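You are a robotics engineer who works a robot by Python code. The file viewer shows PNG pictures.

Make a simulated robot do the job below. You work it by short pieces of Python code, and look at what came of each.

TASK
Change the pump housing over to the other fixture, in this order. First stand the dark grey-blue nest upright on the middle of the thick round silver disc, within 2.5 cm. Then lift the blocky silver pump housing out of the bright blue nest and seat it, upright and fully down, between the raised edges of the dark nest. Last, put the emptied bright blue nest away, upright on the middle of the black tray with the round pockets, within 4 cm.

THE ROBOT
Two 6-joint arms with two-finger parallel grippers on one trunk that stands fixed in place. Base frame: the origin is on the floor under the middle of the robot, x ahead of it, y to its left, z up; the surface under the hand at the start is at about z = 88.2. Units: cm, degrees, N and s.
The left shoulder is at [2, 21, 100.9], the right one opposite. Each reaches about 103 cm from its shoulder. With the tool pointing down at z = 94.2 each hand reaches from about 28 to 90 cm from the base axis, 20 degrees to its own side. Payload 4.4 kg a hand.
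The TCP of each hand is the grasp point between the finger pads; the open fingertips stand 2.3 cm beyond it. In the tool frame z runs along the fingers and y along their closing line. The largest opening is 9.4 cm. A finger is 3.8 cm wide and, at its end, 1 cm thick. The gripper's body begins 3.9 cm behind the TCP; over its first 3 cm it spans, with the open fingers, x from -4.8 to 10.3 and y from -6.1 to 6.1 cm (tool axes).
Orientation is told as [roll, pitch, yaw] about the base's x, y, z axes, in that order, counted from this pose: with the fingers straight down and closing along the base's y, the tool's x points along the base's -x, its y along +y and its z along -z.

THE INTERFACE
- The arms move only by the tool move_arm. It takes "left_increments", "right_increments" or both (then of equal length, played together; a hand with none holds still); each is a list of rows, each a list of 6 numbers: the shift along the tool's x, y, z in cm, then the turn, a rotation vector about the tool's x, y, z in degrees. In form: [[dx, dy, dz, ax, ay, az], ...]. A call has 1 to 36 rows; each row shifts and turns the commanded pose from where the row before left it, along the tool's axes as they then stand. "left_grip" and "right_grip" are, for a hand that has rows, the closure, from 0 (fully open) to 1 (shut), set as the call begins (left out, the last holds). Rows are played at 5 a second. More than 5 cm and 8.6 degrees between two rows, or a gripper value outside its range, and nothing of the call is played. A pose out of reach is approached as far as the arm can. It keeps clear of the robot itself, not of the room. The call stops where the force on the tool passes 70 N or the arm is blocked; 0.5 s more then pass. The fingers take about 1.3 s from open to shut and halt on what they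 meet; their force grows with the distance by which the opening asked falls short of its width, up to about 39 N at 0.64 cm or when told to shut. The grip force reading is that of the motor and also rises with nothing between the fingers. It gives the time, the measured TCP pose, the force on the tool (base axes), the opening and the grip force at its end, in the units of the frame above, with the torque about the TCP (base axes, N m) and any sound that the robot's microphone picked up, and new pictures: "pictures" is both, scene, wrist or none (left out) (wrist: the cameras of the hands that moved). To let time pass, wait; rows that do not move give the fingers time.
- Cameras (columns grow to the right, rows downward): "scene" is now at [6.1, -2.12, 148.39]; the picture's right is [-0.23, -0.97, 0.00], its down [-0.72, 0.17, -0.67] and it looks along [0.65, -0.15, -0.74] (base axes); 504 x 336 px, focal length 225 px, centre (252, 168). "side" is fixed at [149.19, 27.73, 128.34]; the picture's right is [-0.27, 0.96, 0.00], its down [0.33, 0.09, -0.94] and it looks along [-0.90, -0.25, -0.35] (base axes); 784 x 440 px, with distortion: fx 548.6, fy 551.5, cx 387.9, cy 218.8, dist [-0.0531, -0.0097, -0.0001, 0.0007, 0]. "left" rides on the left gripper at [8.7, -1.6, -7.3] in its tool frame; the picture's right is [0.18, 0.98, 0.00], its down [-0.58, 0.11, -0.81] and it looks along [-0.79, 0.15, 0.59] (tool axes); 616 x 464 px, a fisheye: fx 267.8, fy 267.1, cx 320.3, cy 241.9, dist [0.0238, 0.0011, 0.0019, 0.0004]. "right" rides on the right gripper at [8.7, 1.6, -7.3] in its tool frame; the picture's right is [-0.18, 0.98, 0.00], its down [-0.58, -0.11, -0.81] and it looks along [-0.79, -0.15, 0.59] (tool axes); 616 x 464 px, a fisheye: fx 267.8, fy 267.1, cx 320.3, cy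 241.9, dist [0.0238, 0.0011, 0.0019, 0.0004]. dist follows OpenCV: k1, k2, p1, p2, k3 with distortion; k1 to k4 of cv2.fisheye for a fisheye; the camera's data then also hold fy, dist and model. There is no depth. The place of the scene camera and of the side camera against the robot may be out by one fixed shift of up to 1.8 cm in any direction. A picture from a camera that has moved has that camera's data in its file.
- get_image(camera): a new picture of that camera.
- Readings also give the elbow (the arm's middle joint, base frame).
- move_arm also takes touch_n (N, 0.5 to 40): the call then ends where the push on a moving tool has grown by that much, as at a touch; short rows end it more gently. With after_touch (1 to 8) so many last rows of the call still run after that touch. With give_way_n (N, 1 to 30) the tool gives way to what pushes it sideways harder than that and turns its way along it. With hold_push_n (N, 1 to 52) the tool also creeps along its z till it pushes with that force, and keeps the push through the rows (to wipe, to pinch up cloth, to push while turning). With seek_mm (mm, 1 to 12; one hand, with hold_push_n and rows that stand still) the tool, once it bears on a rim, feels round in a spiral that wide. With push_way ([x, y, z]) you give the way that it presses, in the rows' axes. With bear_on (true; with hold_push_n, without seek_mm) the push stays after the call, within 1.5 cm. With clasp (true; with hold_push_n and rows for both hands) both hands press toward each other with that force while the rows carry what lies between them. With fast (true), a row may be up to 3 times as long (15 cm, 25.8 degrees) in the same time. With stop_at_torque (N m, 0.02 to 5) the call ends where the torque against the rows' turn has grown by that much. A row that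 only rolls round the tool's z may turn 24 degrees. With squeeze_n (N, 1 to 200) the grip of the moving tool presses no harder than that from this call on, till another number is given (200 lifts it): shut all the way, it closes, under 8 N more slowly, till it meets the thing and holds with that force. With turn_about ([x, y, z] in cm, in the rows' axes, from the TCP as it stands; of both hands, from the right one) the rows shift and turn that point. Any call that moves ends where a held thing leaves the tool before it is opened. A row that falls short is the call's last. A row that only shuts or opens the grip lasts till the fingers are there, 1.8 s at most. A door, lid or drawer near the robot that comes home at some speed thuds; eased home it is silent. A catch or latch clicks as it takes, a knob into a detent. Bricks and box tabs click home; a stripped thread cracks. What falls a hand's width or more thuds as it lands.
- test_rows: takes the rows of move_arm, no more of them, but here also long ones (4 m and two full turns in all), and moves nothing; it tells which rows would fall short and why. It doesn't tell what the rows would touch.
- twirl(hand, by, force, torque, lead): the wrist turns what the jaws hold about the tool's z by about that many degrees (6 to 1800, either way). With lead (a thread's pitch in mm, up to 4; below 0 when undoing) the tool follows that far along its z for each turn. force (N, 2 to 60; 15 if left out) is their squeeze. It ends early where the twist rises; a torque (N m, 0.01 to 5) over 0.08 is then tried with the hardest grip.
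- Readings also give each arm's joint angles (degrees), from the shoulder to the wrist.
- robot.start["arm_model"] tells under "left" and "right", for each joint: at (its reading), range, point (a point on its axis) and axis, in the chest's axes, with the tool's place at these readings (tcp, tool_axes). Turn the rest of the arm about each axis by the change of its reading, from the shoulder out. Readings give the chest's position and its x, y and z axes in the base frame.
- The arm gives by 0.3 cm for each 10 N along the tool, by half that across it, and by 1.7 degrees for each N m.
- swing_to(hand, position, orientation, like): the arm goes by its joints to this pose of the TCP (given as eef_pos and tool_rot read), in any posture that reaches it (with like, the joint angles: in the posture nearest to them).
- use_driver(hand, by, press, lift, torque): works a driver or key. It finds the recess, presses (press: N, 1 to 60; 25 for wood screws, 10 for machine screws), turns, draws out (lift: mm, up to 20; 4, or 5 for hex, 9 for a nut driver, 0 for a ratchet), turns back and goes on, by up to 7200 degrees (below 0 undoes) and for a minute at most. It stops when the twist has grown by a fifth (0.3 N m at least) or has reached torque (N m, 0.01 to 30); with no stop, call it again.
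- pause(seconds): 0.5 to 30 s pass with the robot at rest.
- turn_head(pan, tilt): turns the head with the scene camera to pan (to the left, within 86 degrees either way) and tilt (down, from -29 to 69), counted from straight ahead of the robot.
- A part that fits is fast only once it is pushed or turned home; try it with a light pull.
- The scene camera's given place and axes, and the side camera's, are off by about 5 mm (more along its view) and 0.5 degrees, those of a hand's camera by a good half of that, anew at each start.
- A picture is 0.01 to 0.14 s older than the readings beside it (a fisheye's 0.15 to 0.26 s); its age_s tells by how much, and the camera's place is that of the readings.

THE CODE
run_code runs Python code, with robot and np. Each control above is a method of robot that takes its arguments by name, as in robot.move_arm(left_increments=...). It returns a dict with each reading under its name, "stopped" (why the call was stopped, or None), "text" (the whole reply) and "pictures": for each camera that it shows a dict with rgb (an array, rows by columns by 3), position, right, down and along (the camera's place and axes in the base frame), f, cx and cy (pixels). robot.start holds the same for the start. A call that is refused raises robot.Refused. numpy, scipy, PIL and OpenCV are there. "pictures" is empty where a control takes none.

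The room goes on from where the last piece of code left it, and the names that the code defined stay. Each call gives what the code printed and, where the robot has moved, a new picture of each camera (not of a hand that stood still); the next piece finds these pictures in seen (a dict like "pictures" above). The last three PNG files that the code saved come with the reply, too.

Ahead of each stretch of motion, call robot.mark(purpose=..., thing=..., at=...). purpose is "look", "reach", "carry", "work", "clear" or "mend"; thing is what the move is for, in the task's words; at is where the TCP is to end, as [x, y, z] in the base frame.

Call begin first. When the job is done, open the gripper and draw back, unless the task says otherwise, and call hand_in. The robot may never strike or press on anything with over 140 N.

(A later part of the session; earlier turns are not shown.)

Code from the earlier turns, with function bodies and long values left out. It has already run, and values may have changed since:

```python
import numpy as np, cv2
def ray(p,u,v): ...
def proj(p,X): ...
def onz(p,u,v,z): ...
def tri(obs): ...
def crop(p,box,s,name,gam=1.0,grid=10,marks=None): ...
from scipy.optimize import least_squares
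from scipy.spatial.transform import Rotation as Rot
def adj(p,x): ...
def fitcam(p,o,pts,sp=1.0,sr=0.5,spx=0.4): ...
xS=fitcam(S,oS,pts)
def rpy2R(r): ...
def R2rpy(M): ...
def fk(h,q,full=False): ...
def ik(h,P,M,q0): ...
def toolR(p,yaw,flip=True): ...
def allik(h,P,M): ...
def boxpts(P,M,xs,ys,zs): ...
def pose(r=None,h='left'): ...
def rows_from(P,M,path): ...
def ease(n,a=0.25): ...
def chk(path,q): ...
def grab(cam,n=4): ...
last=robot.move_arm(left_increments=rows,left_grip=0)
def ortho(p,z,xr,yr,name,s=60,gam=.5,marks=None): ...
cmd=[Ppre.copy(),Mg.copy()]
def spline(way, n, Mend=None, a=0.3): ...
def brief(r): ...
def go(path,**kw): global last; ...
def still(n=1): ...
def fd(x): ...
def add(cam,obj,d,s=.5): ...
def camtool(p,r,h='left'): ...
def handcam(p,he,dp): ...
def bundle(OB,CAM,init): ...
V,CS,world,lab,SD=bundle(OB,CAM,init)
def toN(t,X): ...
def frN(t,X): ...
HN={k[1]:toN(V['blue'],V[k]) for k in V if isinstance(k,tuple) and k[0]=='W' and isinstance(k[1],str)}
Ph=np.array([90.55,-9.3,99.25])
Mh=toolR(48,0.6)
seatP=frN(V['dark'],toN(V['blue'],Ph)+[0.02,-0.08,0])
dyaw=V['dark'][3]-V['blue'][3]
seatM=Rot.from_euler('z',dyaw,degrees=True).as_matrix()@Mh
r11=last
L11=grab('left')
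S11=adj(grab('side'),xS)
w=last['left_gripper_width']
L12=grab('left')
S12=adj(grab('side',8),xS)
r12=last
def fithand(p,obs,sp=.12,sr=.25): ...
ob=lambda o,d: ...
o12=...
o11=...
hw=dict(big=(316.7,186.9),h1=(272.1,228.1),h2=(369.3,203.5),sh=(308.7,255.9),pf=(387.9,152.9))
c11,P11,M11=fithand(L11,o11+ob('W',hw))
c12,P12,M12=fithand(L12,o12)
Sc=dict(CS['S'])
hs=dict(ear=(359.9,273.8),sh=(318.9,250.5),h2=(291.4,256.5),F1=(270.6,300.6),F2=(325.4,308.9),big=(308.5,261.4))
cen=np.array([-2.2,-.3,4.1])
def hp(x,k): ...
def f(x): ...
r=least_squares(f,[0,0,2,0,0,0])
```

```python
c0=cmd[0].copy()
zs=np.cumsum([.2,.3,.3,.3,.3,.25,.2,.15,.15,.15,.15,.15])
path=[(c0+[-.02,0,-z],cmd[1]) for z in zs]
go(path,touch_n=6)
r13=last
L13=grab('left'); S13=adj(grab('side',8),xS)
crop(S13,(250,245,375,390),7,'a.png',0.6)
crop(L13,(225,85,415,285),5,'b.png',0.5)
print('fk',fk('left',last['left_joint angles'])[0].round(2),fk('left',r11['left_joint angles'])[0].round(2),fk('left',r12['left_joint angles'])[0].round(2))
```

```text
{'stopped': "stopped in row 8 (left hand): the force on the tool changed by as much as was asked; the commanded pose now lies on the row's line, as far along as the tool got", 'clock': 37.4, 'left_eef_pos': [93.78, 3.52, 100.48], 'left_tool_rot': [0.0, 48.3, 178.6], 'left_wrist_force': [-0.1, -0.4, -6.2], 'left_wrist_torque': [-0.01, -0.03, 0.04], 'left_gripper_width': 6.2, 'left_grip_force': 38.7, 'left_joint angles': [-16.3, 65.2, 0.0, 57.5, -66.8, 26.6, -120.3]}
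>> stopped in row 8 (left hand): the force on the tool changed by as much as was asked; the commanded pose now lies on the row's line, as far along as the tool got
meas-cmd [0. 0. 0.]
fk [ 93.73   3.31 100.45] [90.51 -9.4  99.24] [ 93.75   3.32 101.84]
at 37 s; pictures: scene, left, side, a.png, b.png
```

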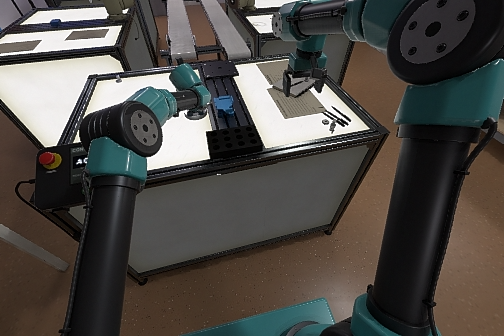

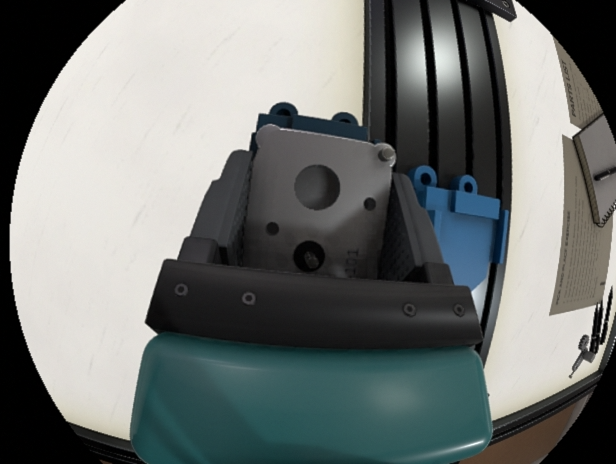

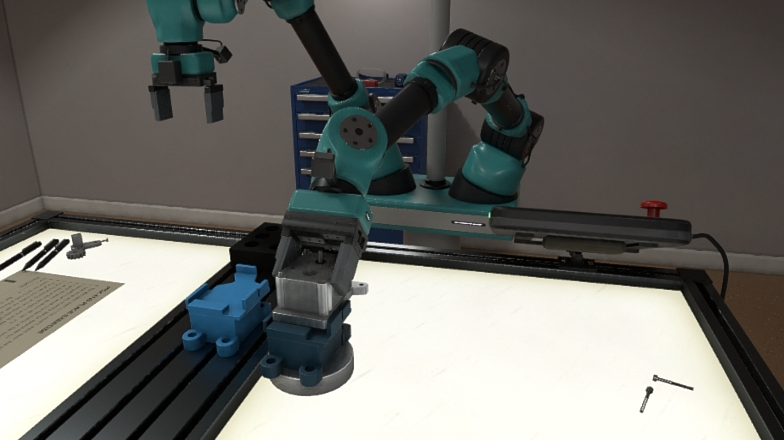

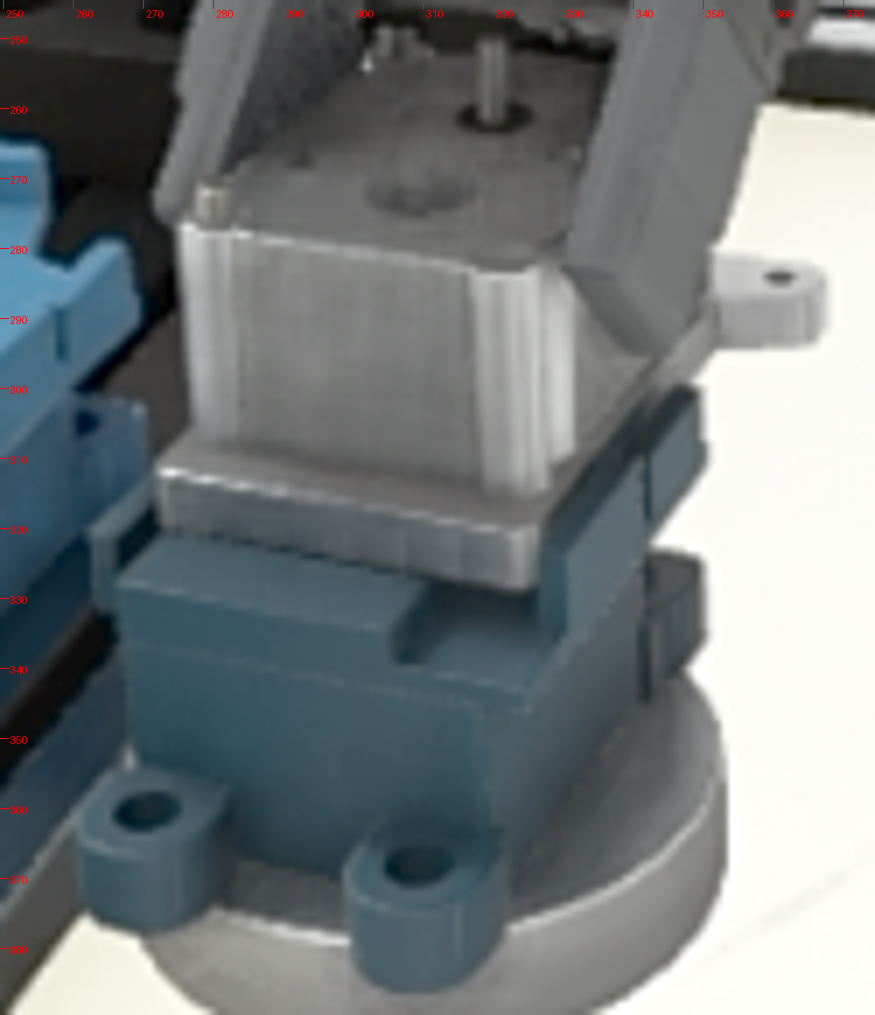

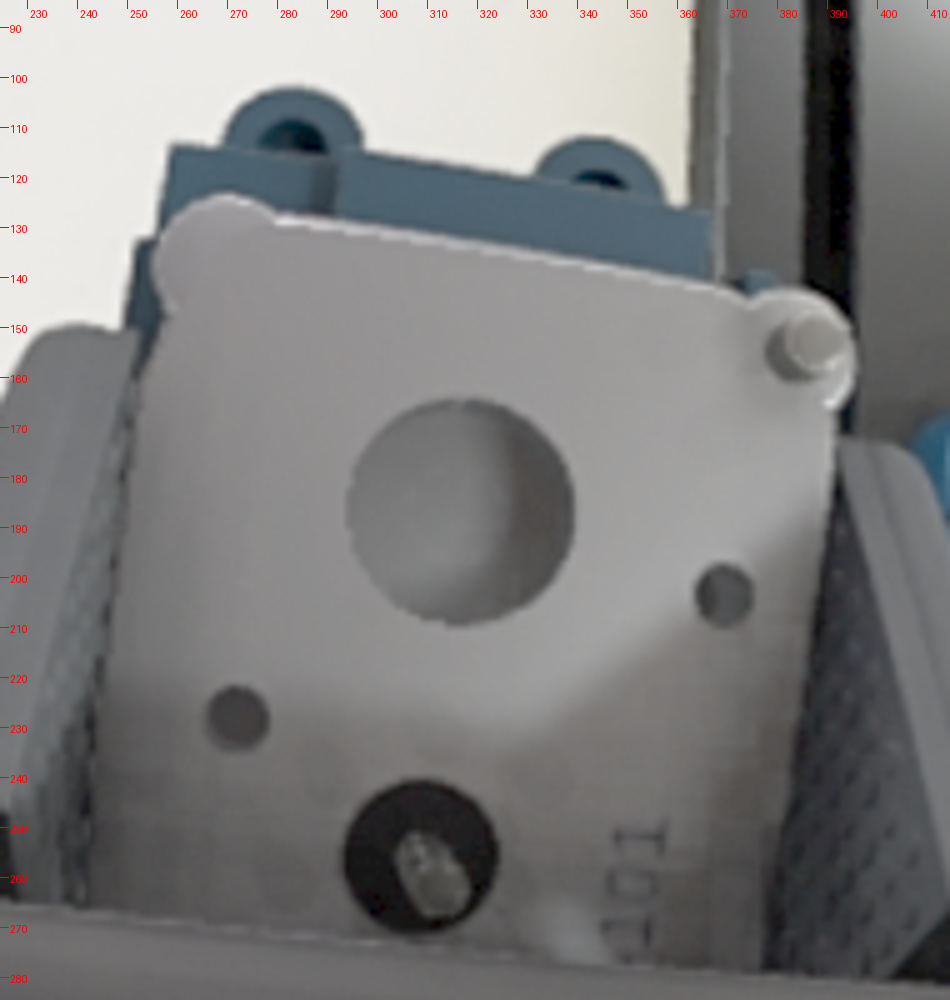

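```python
o13=ob('dark',dict(pF=(258.5,113.3),b1=(367.1,126.5),w1=(251.7,132.7),m1=(380.1,139.5),fB=(282.9,114.9),fA=(344.5,124.7),b2=(292.5,114.5)))
c13,P13,M13=fithand(L13,o13)
print('TCP in dark',toN(V['dark'],P13).round(2),R2rpy(Rot.from_euler('z',-V['dark'][3],degrees=True).as_matrix()@M13).round(2))
hs=dict(ear=(361.0,284.0),sh=(320.1,261.0),h2=(292.6,267.4),F1=(272.0,311.4),F2=(326.6,319.8),big=(309.6,271.9))
def f(x): return np.r_[((proj(c13,[hp(x,k) for k in hw])-np.array(list(hw.values())))/.4).ravel(),((proj(Sc,[hp(x,k) for k in hs])-np.array(list(hs.values())))/.4).ravel()]
r=least_squares(f,[0,0,.7,0,0,0]); print('housing vs. its old seat',r.x.round(2),(r.fun*.4).round(1))
for k,n in dict(farP=(2.41,3.0,4.1),farM=(2.41,-3.62,4.1),nearM=(-6.78,-3.62,4.1),nearP=(-3.7,3.0,4.1)).items():
    X=P13+M13@(M11.T@(frN(V['blue'],n)-P11)); print(k,toN(V['dark'],X).round(2),(Rot.from_rotvec(np.radians(r.x[3:])).apply(np.array(n)-cen)+cen+r.x[:3]).round(2))
crop(S13,(258,300,338,345),14,'a.png',0.6)
crop(S11,(178,285,258,330),14,'b.png',0.7)
print(np.abs(S13['rgb'][345:390,255:325].astype(int)-S12['rgb'][345:390,255:325]).max())
```

```text
dp [ 0.01 -0.11 -0.04  0.13  0.01 -0.41] res [-0.3  0.  -0.2  0.4 -0.  -0.2  0.   0.3  0.2  0.1 -0.2 -0.2  0.7 -0.3]
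TCP in dark [-2.64 -0.25  9.83] [ -0.35  48.28 179.55]
housing vs. its old seat [ 0.15  0.11  0.63  0.72 -0.93  0.47] [ 0.4 -0.2 -0.1  0.4 -0.2 -0.   0.2 -0.2 -0.4 -0.   0.3 -0.  -0.1  0.1 -0.   0.2  0.2 -0.1 -0.8  0.1  0.1 -0.6]
farP [2.53 3.01 4.78] [2.53 3.15 4.85]
farM [ 2.51 -3.61  4.82] [ 2.58 -3.47  4.77]
nearM [-6.68 -3.58  4.75] [-6.6  -3.54  4.62]
nearP [-3.58  3.03  4.73] [-3.58  3.1   4.75]
12
at 37 s; pictures: a.png, b.png
```

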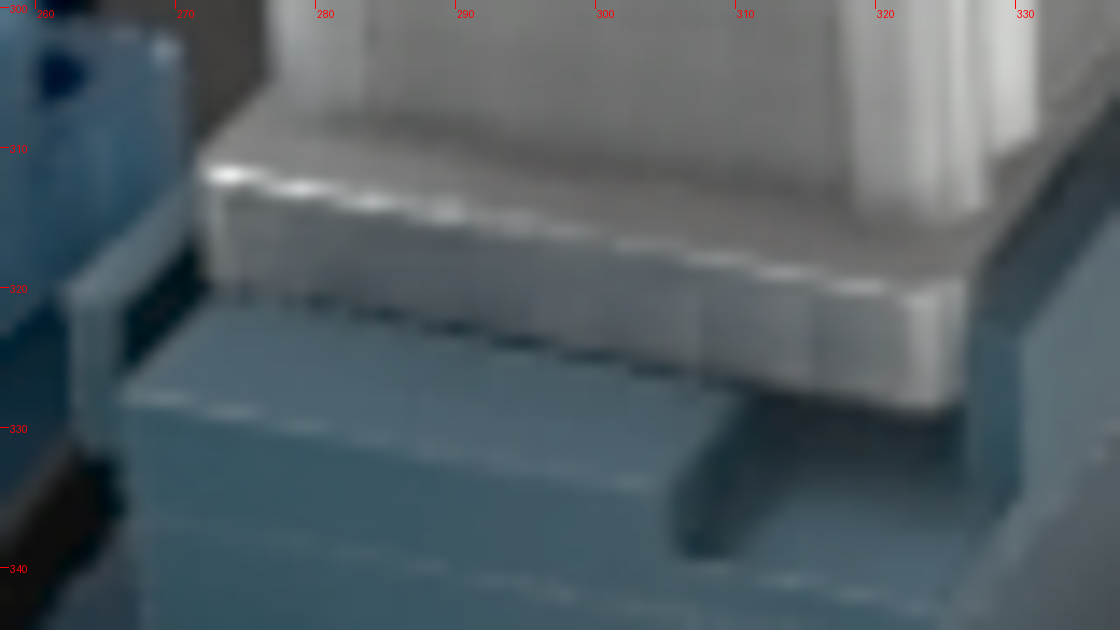

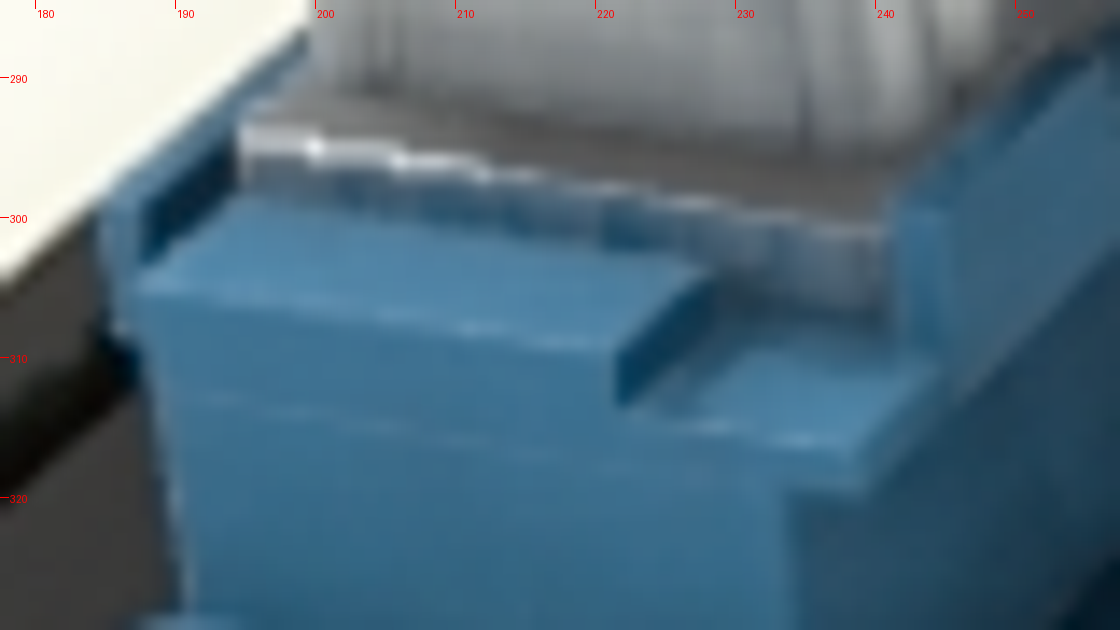

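```python
cmd[0]=np.array([93.72,3.44,100.38]); cmd[1]=seatM
c0=cmd[0].copy(); sh=np.array([-.21,-.08,0])
path=[(c0+sh*.6+[0,0,.05],seatM),(c0+sh+[0,0,.05],seatM)]+[(c0+sh+[0,0,-z],seatM) for z in np.cumsum([.05,.15,.15,.15,.15,.15,.15,.15,.15])]
go(path,touch_n=8)
r14=last
L14=grab('left'); S14=adj(grab('side',8),xS)
crop(S14,(250,245,375,390),7,'a.png',0.6)
crop(L14,(225,85,415,285),5,'b.png',0.5)
print('fk',fk('left',last['left_joint angles'])[0].round(2))
```

```text
{'stopped': "stopped in row 10 (left hand): the force on the tool changed by as much as was asked; the commanded pose now lies on the row's line, as far along as the tool got", 'clock': 39.9, 'left_eef_pos': [93.46, 3.38, 99.82], 'left_tool_rot': [0.0, 47.8, 178.2], 'left_wrist_force': [0.8, -0.3, -5.3], 'left_wrist_torque': [-0.01, -0.01, 0.05], 'left_gripper_width': 6.2, 'left_grip_force': 39.1, 'left_joint angles': [-16.2, 65.0, 0.0, 58.6, -67.3, 26.2, -119.8]}
>> stopped in row 10 (left hand): the force on the tool changed by as much as was asked; the commanded pose now lies on the row's line, as far along as the tool got
meas-cmd [0. 0. 0.]
fk [93.44  3.24 99.91]
at 40 s; pictures: scene, left, side, a.png, b.png
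```

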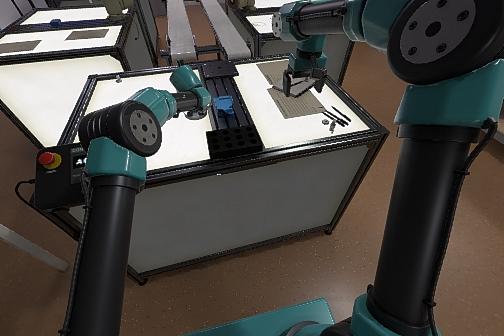

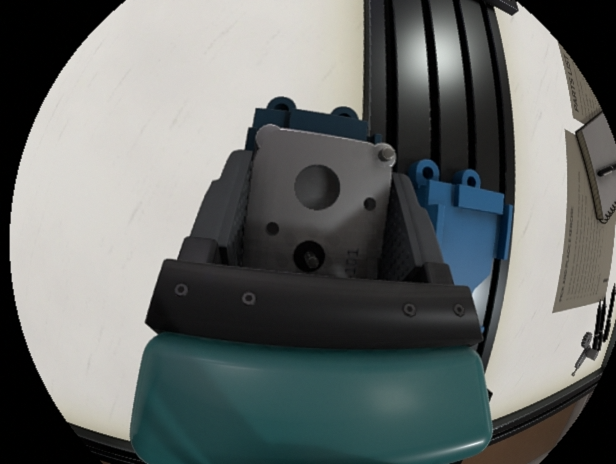

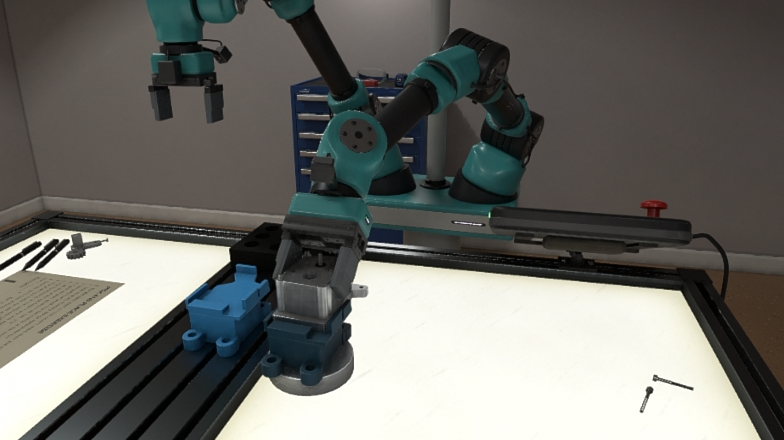

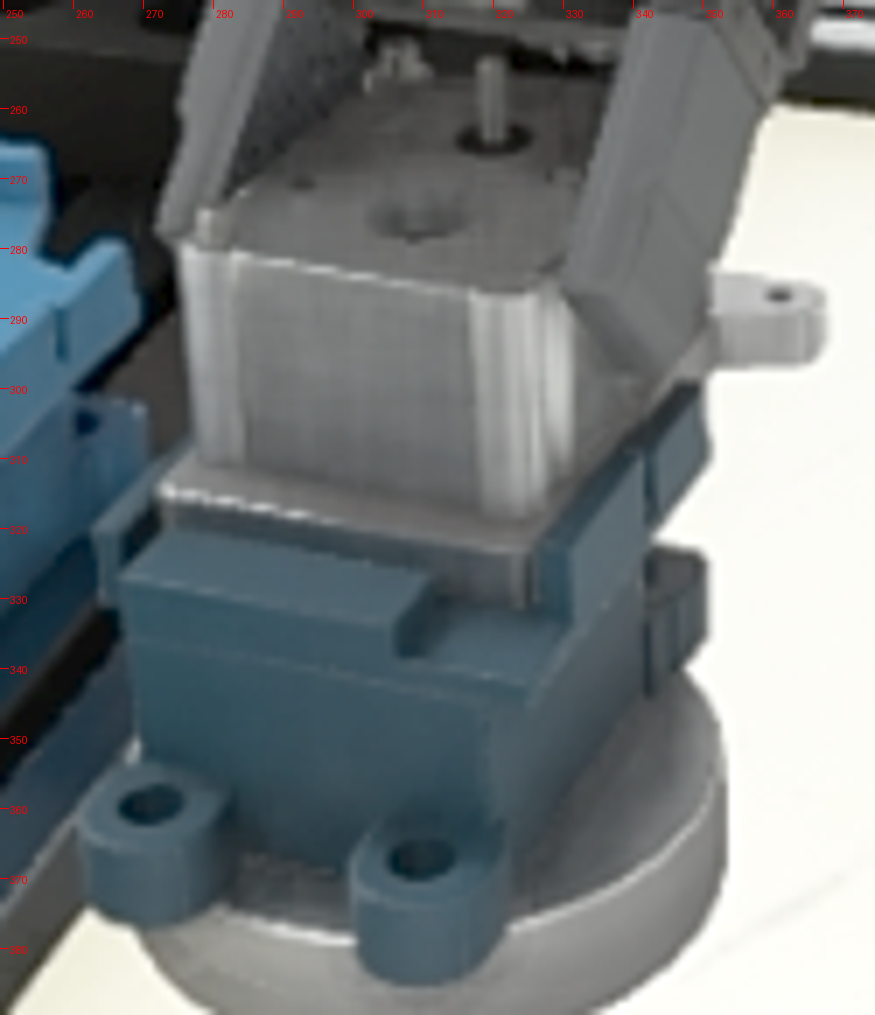

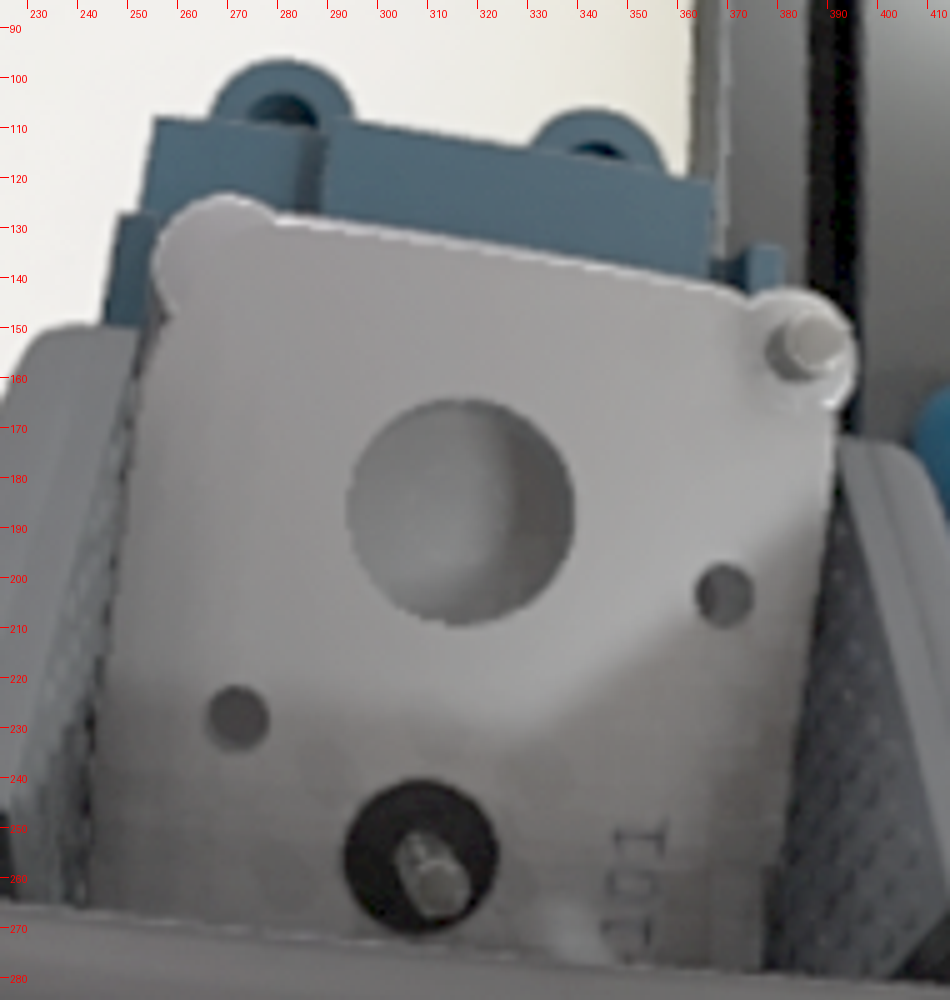

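```python
cmd[0]=np.array([93.51,3.36,99.75]); cmd[1]=seatM
Pb=np.array([93.35,-9.27,96.57]); Mb=toolR(48,0.8); Pbp=Pb+[-3.3,0,5.0]
c0=cmd[0].copy()
path=[(c0+[0,0,.02],cmd[1]),(c0+[0,0,.04],cmd[1])]+spline([c0+[-4,0,5.5],c0+[-5.5,0.5,8],[88,-5,108],Pbp+[-1.5,0,4],Pbp],19,Mb,a=.22)
for P_,M_ in path: print(P_.round(1),'left finger low',(P_+M_@[-1.9,-4.7,2.3]).round(1),'tip',(P_+M_@[1.9,-4.7,2.3]).round(1))
print(robot.test_rows(left_increments=rows_from(cmd[0],cmd[1],path))['text'])
```

```text
[93.5  3.4 99.8] left finger low [94.1  8.  96.8] tip [96.6  8.  99.6]
[93.5  3.4 99.8] left finger low [94.1  8.  96.8] tip [96.6  8.  99.7]
[93.4  3.4 99.9] left finger low [94.   8.  96.9] tip [96.5  8.  99.8]
[ 93.1   3.4 100.3] left finger low [93.7  8.  97.4] tip [ 96.2   8.  100.2]
[ 92.6   3.4 101. ] left finger low [93.2  8.  98.1] tip [ 95.7   8.  100.9]
[ 91.9   3.3 102. ] left finger low [92.4  8.  99.1] tip [ 95.    8.  101.9]
[ 91.    3.2 103.2] left finger low [ 91.6   7.9 100.3] tip [ 94.1   7.8 103.1]
[ 90.2   2.8 104.4] left finger low [ 90.8   7.5 101.4] tip [ 93.3   7.5 104.3]
[ 89.5   2.1 105.4] left finger low [ 90.    6.8 102.5] tip [ 92.6   6.7 105.3]
[ 89.    0.9 106.1] left finger low [ 89.5   5.6 103.2] tip [ 92.    5.6 106. ]
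[ 88.7  -0.4 106.5] left finger low [ 89.2   4.2 103.6] tip [ 91.7   4.2 106.4]
[ 88.5  -1.9 106.7] left finger low [ 89.    2.8 103.7] tip [ 91.5   2.8 106.5]
[ 88.5  -3.4 106.6] left finger low [ 88.9   1.3 103.6] tip [ 91.5   1.3 106.4]
[ 88.5  -4.8 106.3] left finger low [ 89.   -0.1 103.3] tip [ 91.5  -0.1 106.1]
[ 88.6  -6.2 105.8] left finger low [ 89.1  -1.5 102.8] tip [ 91.6  -1.5 105.6]
[ 88.9  -7.4 105. ] left finger low [ 89.3  -2.7 102.1] tip [ 91.8  -2.7 104.9]
[ 89.2  -8.4 104. ] left finger low [ 89.6  -3.7 101.1] tip [ 92.1  -3.7 103.9]
[ 89.5  -9.  103. ] left finger low [ 89.9  -4.3 100.1] tip [ 92.5  -4.3 102.9]
[ 89.8  -9.2 102.2] left finger low [90.2 -4.5 99.3] tip [ 92.7  -4.5 102.1]
[ 90.   -9.3 101.7] left finger low [90.4 -4.6 98.8] tip [ 92.9  -4.5 101.6]
[ 90.   -9.3 101.6] left finger low [90.4 -4.6 98.6] tip [ 93.   -4.5 101.4]
every row is in reach
at 40 s; pictures: scene, side
```

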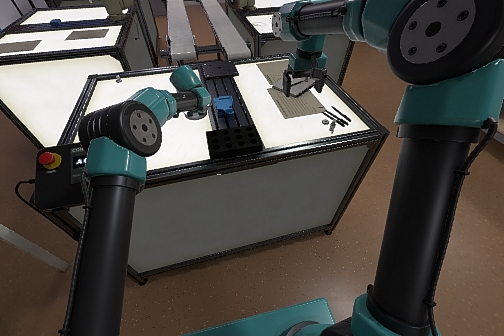

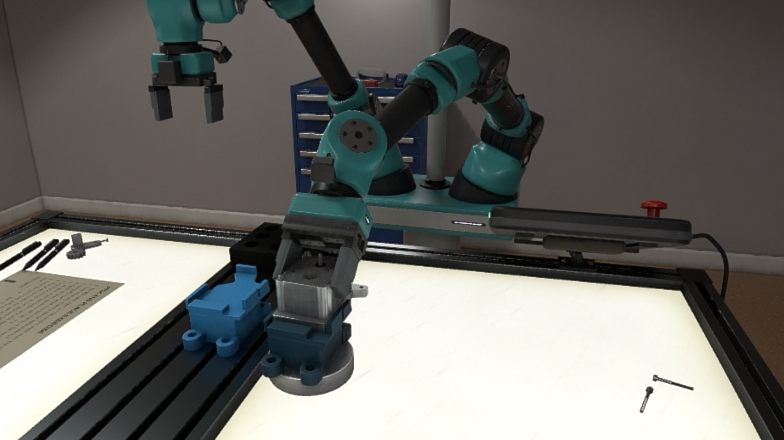

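```python
path=[(c0+[0,0,-.03],cmd[1]),(c0+[0,0,-.05],cmd[1]),(c0+[0,0,-.03],cmd[1])]+path[2:]
robot.mark(purpose='clear',thing='pump housing, then on to the bright blue nest',at=Pbp.round(1).tolist())
go(path,left_grip=0)
r15=last
L15=grab('left'); S15=adj(grab('side',8),xS)
crop(S15,(250,240,375,400),7,'a.png',0.6)
crop(L15,(60,40,400,270),3,'b.png',0.55,grid=20)
ortho(handcam(L15,V['he'],np.zeros(6))[0],95.3,(84,101),(-15.5,-2.5),'c.png',gam=.7,marks=[frN(V['blue'],V[('N',k)]) for k in ('m1','m2','m3','w1','w2','w3','w4','l1','l2','l3','l4')])
```

```text
{'stopped': None, 'clock': 45.1, 'left_eef_pos': [90.15, -9.37, 101.85], 'left_tool_rot': [0.0, 47.9, -179.1], 'left_wrist_force': [-0.2, 0.0, -0.5], 'left_wrist_torque': [-0.04, -0.01, -0.02], 'left_gripper_width': 9.42, 'left_grip_force': 0.0, 'left_joint angles': [-25.6, 68.8, 0.0, 54.6, -68.5, 35.2, -111.1]}
meas-cmd [ 0.1  -0.1   0.28]
at 45 s; pictures: scene, left, side, a.png, b.png, c.png
```

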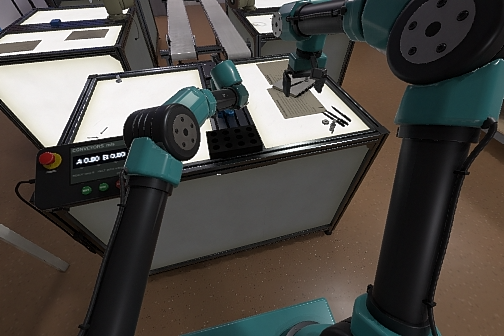

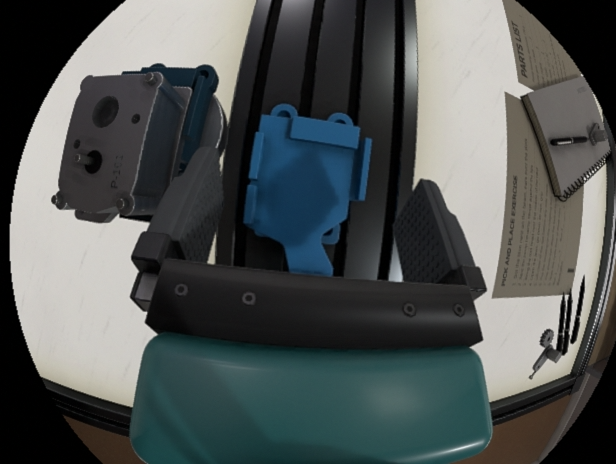

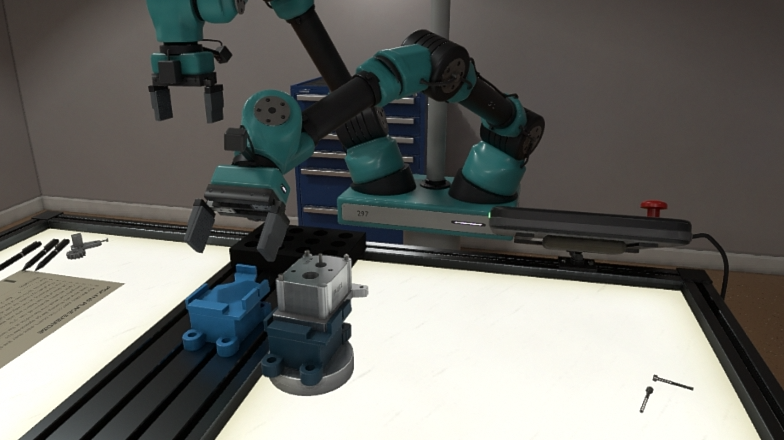

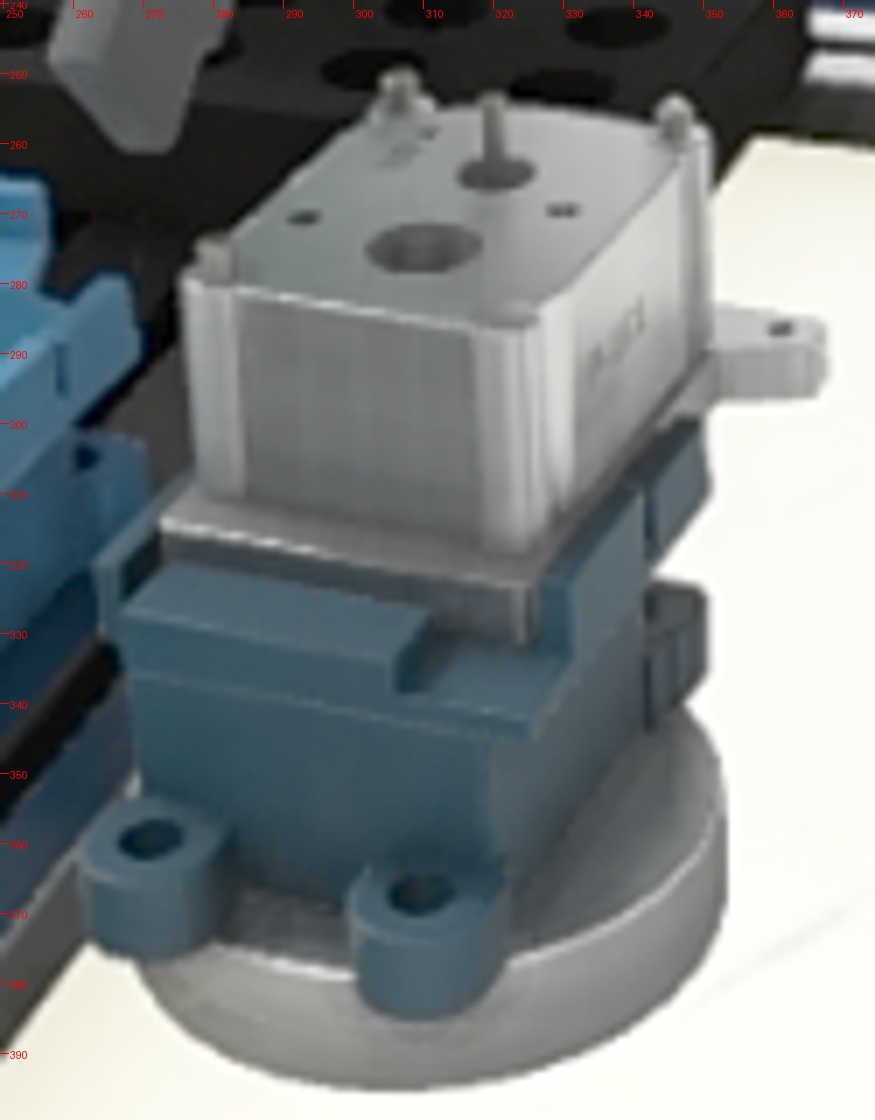

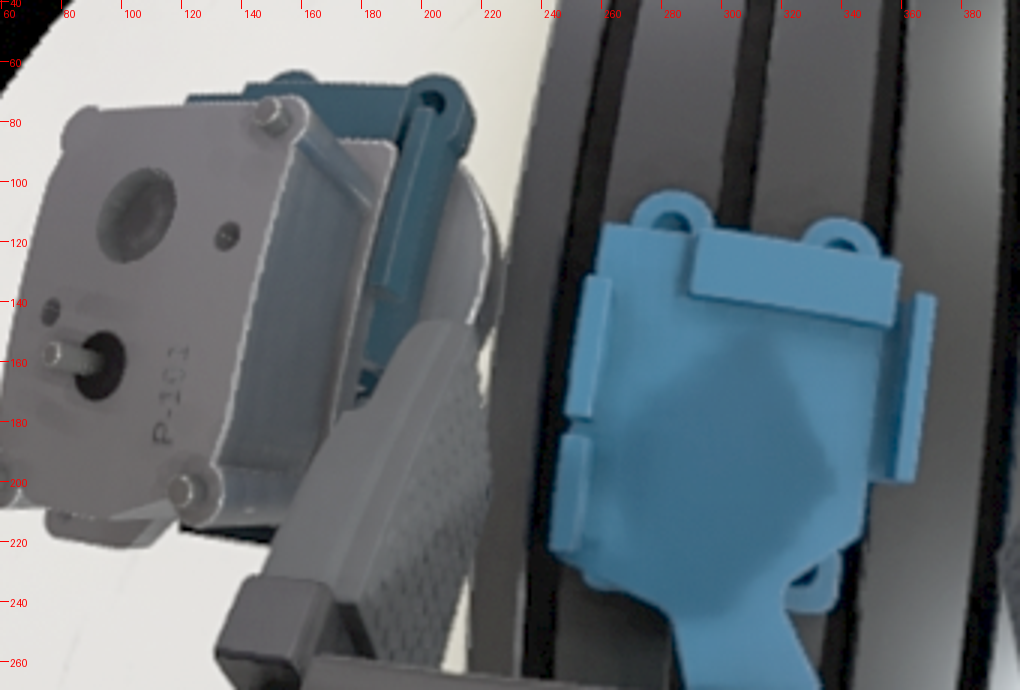

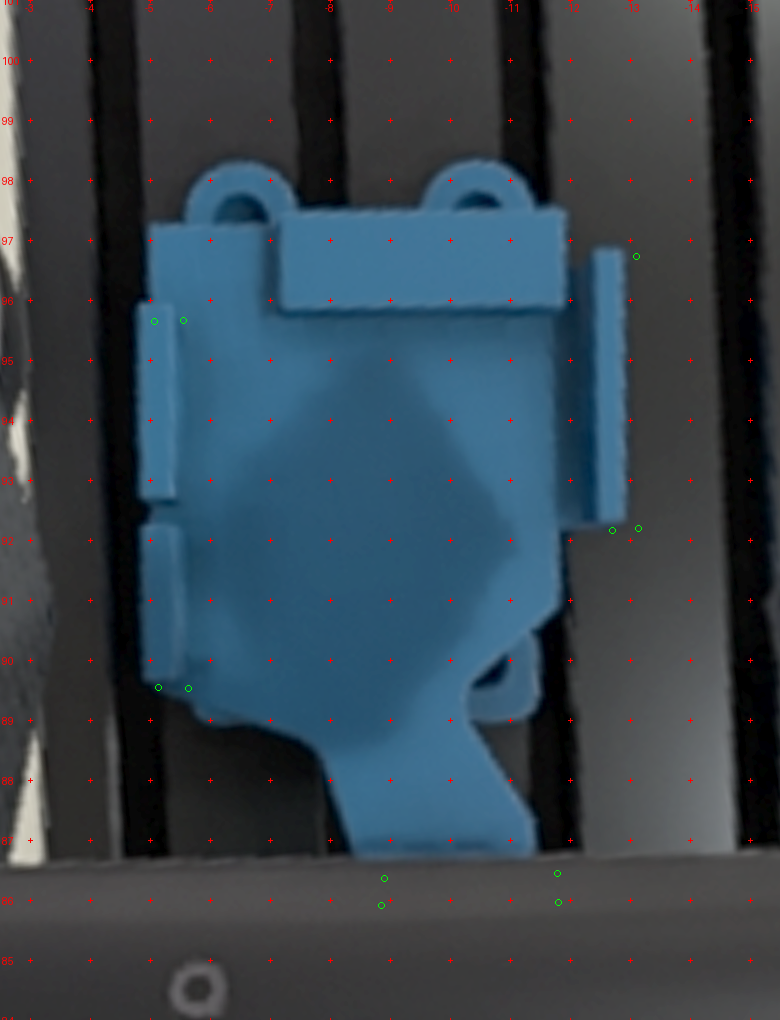

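```python
def sx(X,Y,b=(250,240),s=7): return (b[0]+X/s-.5,b[1]+Y/s-.5)
dn=dict(fA=sx(151,839),fB=sx(423,893),b1=sx(121,609),b2=sx(395,660),pF=sx(530,720),m1=sx(93,562),w1=sx(567,582))
hs=dict(ear=sx(781,328),sh=sx(496,173),h2=sx(304,218),h1=sx(564,210),big=sx(424,248),F1=sx(160,519),F2=sx(541,582))
def lx(X,Y): return (60+X/3-.5,40+Y/3-.5)
o15=ob('blue',dict(pF=lx(604,223),b1=lx(901,260),b3=lx(692,291),b4=lx(893,324),m1=lx(937,295),m2=lx(914,484),w1=lx(587,275),w3=lx(551,549)))
c15,_,_=fithand(L15,o15)
hl=dict(big=lx(137,215),h1=lx(51,312),h2=lx(228,236),sh=lx(101,365),st=lx(52,354),pn=lx(182,494),pf=lx(267,112))
dl=dict(b2=lx(246,85),pF=lx(188,95),m2=lx(385,289))
def f(x):
    t=np.array([x[6],x[7],V['dark'][2],x[8]])
    H=lambda k:frN(t,Rot.from_rotvec(np.radians(x[3:6])).apply(HN[k]-cen)+cen+x[:3]); N=lambda k:frN(t,V[('N',k)])
    return np.concatenate([(proj(c,[g(k) for k in d])-np.array(list(d.values()))).ravel()/s for c,g,d,s in[(Sc,H,hs,.4),(Sc,N,dn,.4),(c15,H,hl,.7),(c15,N,dl,.7)]])
r=least_squares(f,np.r_[np.zeros(6),V['dark'][[0,1,3]]],loss='soft_l1'); print('housing vs seat (cm, deg)',r.x[:6].round(2),'dark nest',r.x[6:].round(2),'rms',np.sqrt((r.fun**2).mean()).round(2))
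seated=abs(r.x[2])<.2 and np.abs(r.x[3:5]).max()<2
if seated:
    cmd[0]=cmd[0]+[.05,-.05,.22]
    Pb=np.array([93.4,-9.17,96.57])
    robot.mark(purpose='reach',thing='bright blue nest',at=Pb.tolist())
    go(spline([Pb+[-.8,0,2.2],Pb],8,Mb))
    L16=grab('left'); S16=adj(grab('side'),xS)
    crop(S16,(170,220,310,365),6,'a.png',0.7)
    ortho(handcam(L16,V['he'],np.zeros(6))[0],95.4,(84,101),(-15.5,-2.5),'c.png',gam=.7)
```

```text
dp [-0.14 -0.19 -0.14 -0.06  0.17 -0.06] res [ 0.1 -0.1 -0.1  0.3 -0.4 -0.1  0.4  0.2 -0.2  0.3  0.2 -0.9  0.1  0.2 -0.1 -0. ]
housing vs seat (cm, deg) [-0.01 -0.01  0.01  0.65 -0.21  0.33] dark nest [96.22  3.89 -1.67] rms 0.9
{'stopped': None, 'clock': 47.0, 'left_eef_pos': [93.38, -9.05, 96.61], 'left_tool_rot': [0.0, 47.9, -179.1], 'left_wrist_force': [-0.2, 0.2, 0.6], 'left_wrist_torque': [-0.01, 0.01, -0.02], 'left_gripper_width': 9.42, 'left_grip_force': 0.1, 'left_joint angles': [-23.8, 78.4, 0.0, 40.4, -62.6, 35.7, -119.5]}
meas-cmd [-0.02  0.12  0.04]
at 47 s; pictures: scene, left, side, a.png, c.png
```

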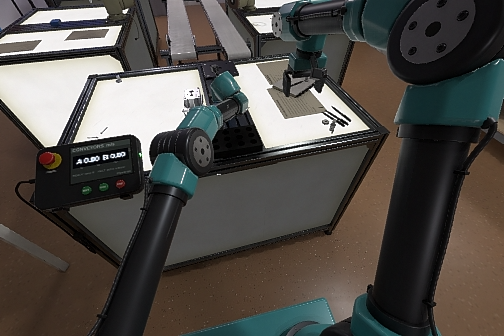

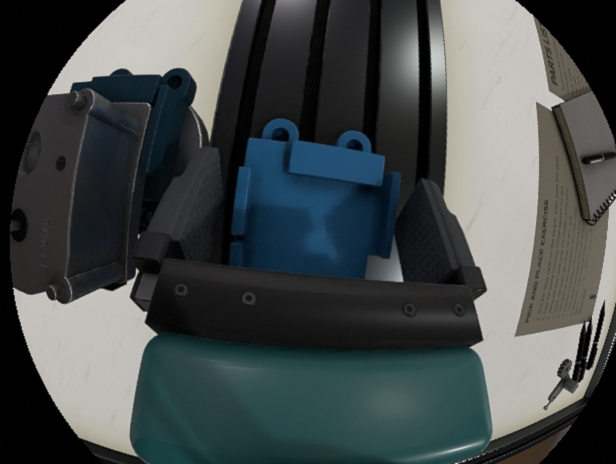

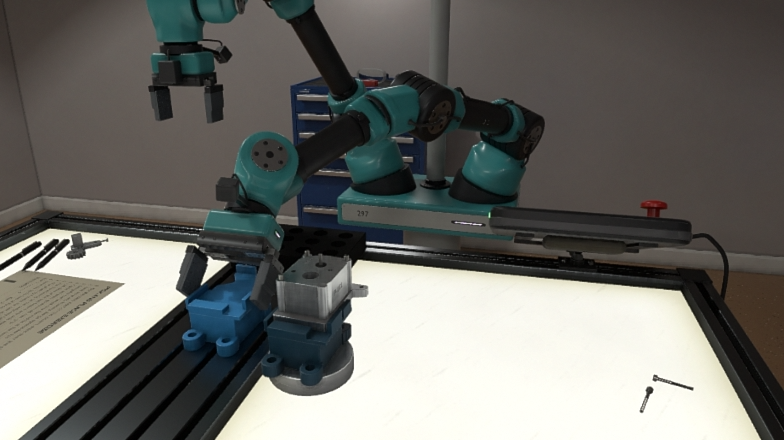

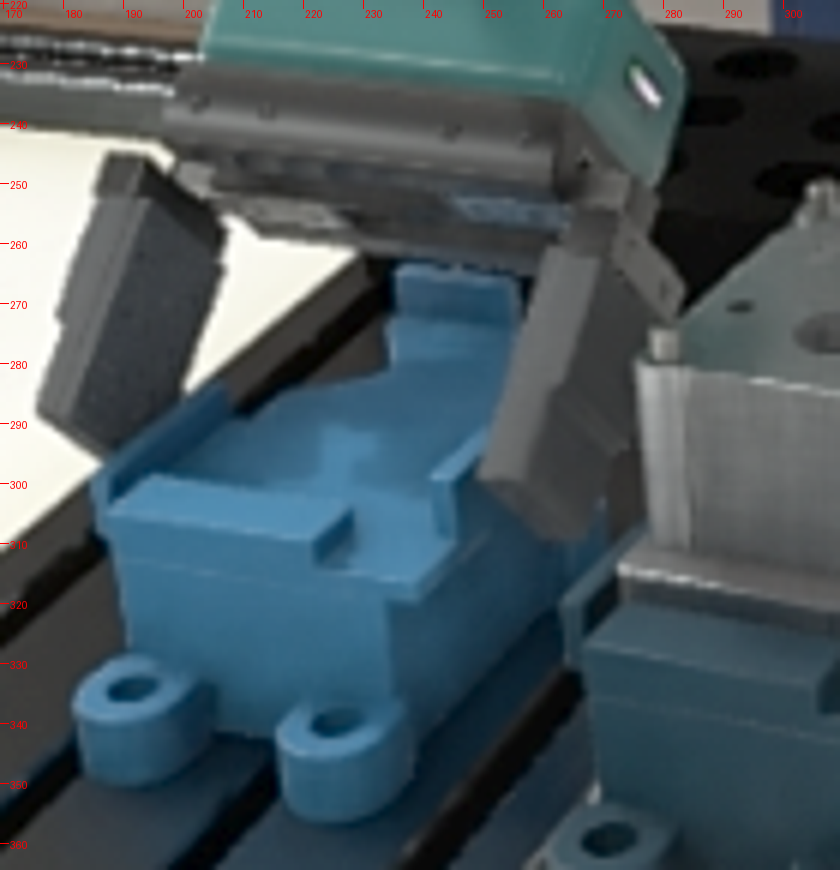

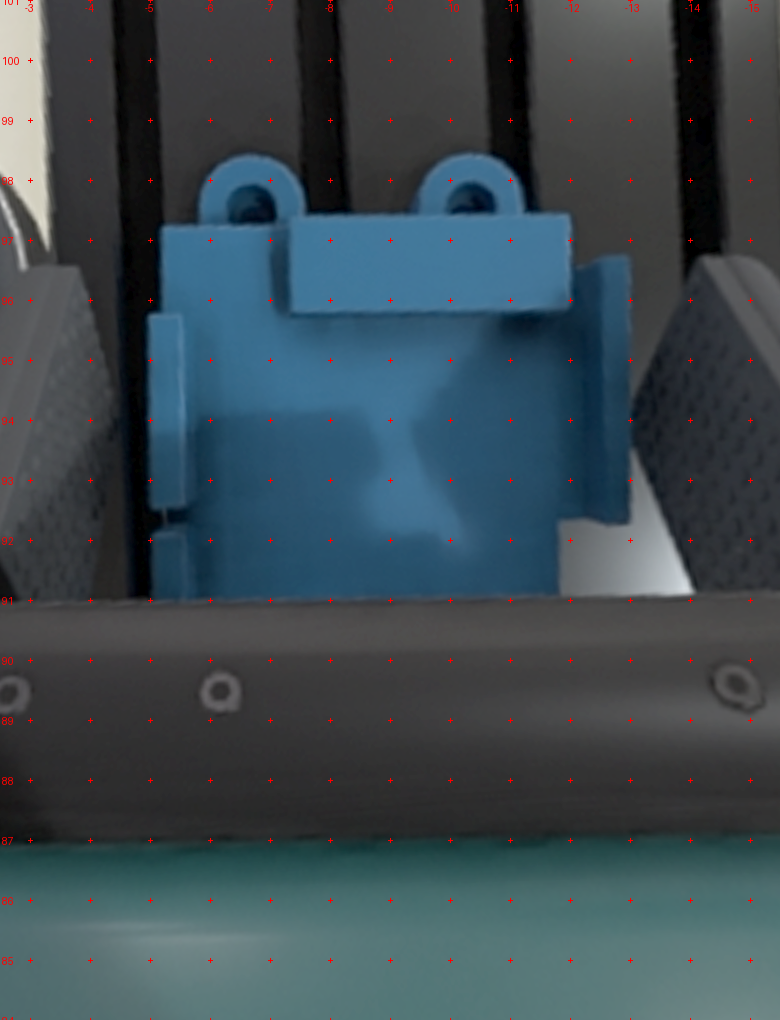

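```python
TC=(V[('W',(1,1))]+V[('W',(1,2))])/2; print('tray',TC.round(2))
Ptr=np.array([TC[0]+.2,TC[1]-.15,96.57+TC[2]-V['blue'][2]])
c0=cmd[0].copy(); hov=Ptr+[0,0,.7]
path=spline([c0+[0,0,6],c0+[-5,0,6.5],hov+[2,0,3],hov+[0,0,2.5],hov],19,Mb)
print([ (round(p[0],1),round(p[2]-96.57+90.12,1)) for p,_ in path])
t=robot.test_rows(left_increments=rows_from(cmd[0],cmd[1],path))['text']; print(t)
chk(path,last['left_joint angles'])
if 'every row is in reach' in t:
    robot.mark(purpose='carry',thing='bright blue nest',at=Ptr.round(1).tolist())
    go(still(1),left_grip=1,squeeze_n=35)
    if 7.6<last['left_gripper_width']<8.3: go(path)
    L17=grab('left'); S17=adj(grab('side'),xS)
    crop(S17,(230,150,390,300),6,'a.png',0.55)
    ortho(handcam(L17,V['he'],np.zeros(6))[0],93.0,(62,80),(-21,2),'c.png',s=45,gam=.45,marks=[TC])
```

```text
tray [70.24 -9.28 93.06]
[(np.float64(93.4), np.float64(90.3)), (np.float64(93.4), np.float64(90.8)), (np.float64(93.2), np.float64(91.7)), (np.float64(92.7), np.float64(92.9)), (np.float64(91.6), np.float64(94.0)), (np.float64(89.9), np.float64(94.9)), (np.float64(87.9), np.float64(95.5)), (np.float64(85.9), np.float64(95.8)), (np.float64(83.9), np.float64(96.1)), (np.float64(81.9), np.float64(96.2)), (np.float64(79.8), np.float64(96.3)), (np.float64(77.8), np.float64(96.3)), (np.float64(75.7), np.float64(96.2)), (np.float64(73.8), np.float64(96.0)), (np.float64(72.2), np.float64(95.7)), (np.float64(71.1), np.float64(95.1)), (np.float64(70.5), np.float64(94.5)), (np.float64(70.4), np.float64(93.9)), (np.float64(70.4), np.float64(93.8))]
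every row is in reach
0 [93.4 -9.2 96.7] [ -24.   78.    0.   40.  -62.   36. -120.] 0.0
3 [92.7 -9.2 99.3] [ -25.   76.    0.   42.  -62.   37. -120.] 0.0
6 [ 87.9  -9.2 101.9] [ -26.   65.    0.   64.  -76.   34. -102.] 0.0
9 [ 81.9  -9.3 102.6] [-27.  57.   0.  81. -89.  33. -86.] 0.0
12 [ 75.7  -9.4 102.6] [-28.  51.   0.  94. -99.  34. -73.] 0.0
15 [ 71.1  -9.4 101.6] [ -29.   48.    0.  103. -106.   36.  -63.] 0.0
18 [ 70.4  -9.4 100.2] [ -28.   48.    0.  105. -109.   37.  -60.] 0.0
{'stopped': None, 'clock': 48.2, 'left_eef_pos': [93.36, -9.06, 96.62], 'left_tool_rot': [0.1, 47.9, -179.1], 'left_wrist_force': [0.9, -0.7, 2.6], 'left_wrist_torque': [-0.03, -0.14, 0.02], 'left_gripper_width': 8.06, 'left_grip_force': 35.1, 'left_joint angles': [-23.8, 78.3, 0.0, 40.6, -62.7, 35.6, -119.3]}
meas-cmd [-0.04  0.11  0.05]
{'stopped': None, 'clock': 52.3, 'left_eef_pos': [70.48, -9.29, 100.1], 'left_tool_rot': [0.0, 47.9, -179.1], 'left_wrist_force': [-0.9, 0.2, -2.2], 'left_wrist_torque': [0.0, 0.01, -0.02], 'left_gripper_width': 8.06, 'left_grip_force': 35.1, 'left_joint angles': [-28.3, 48.3, 0.0, 104.6, -109.1, 36.6, -59.6]}
meas-cmd [ 0.04  0.14 -0.11]
at 52 s; pictures: scene, left, side, a.png, c.png
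```

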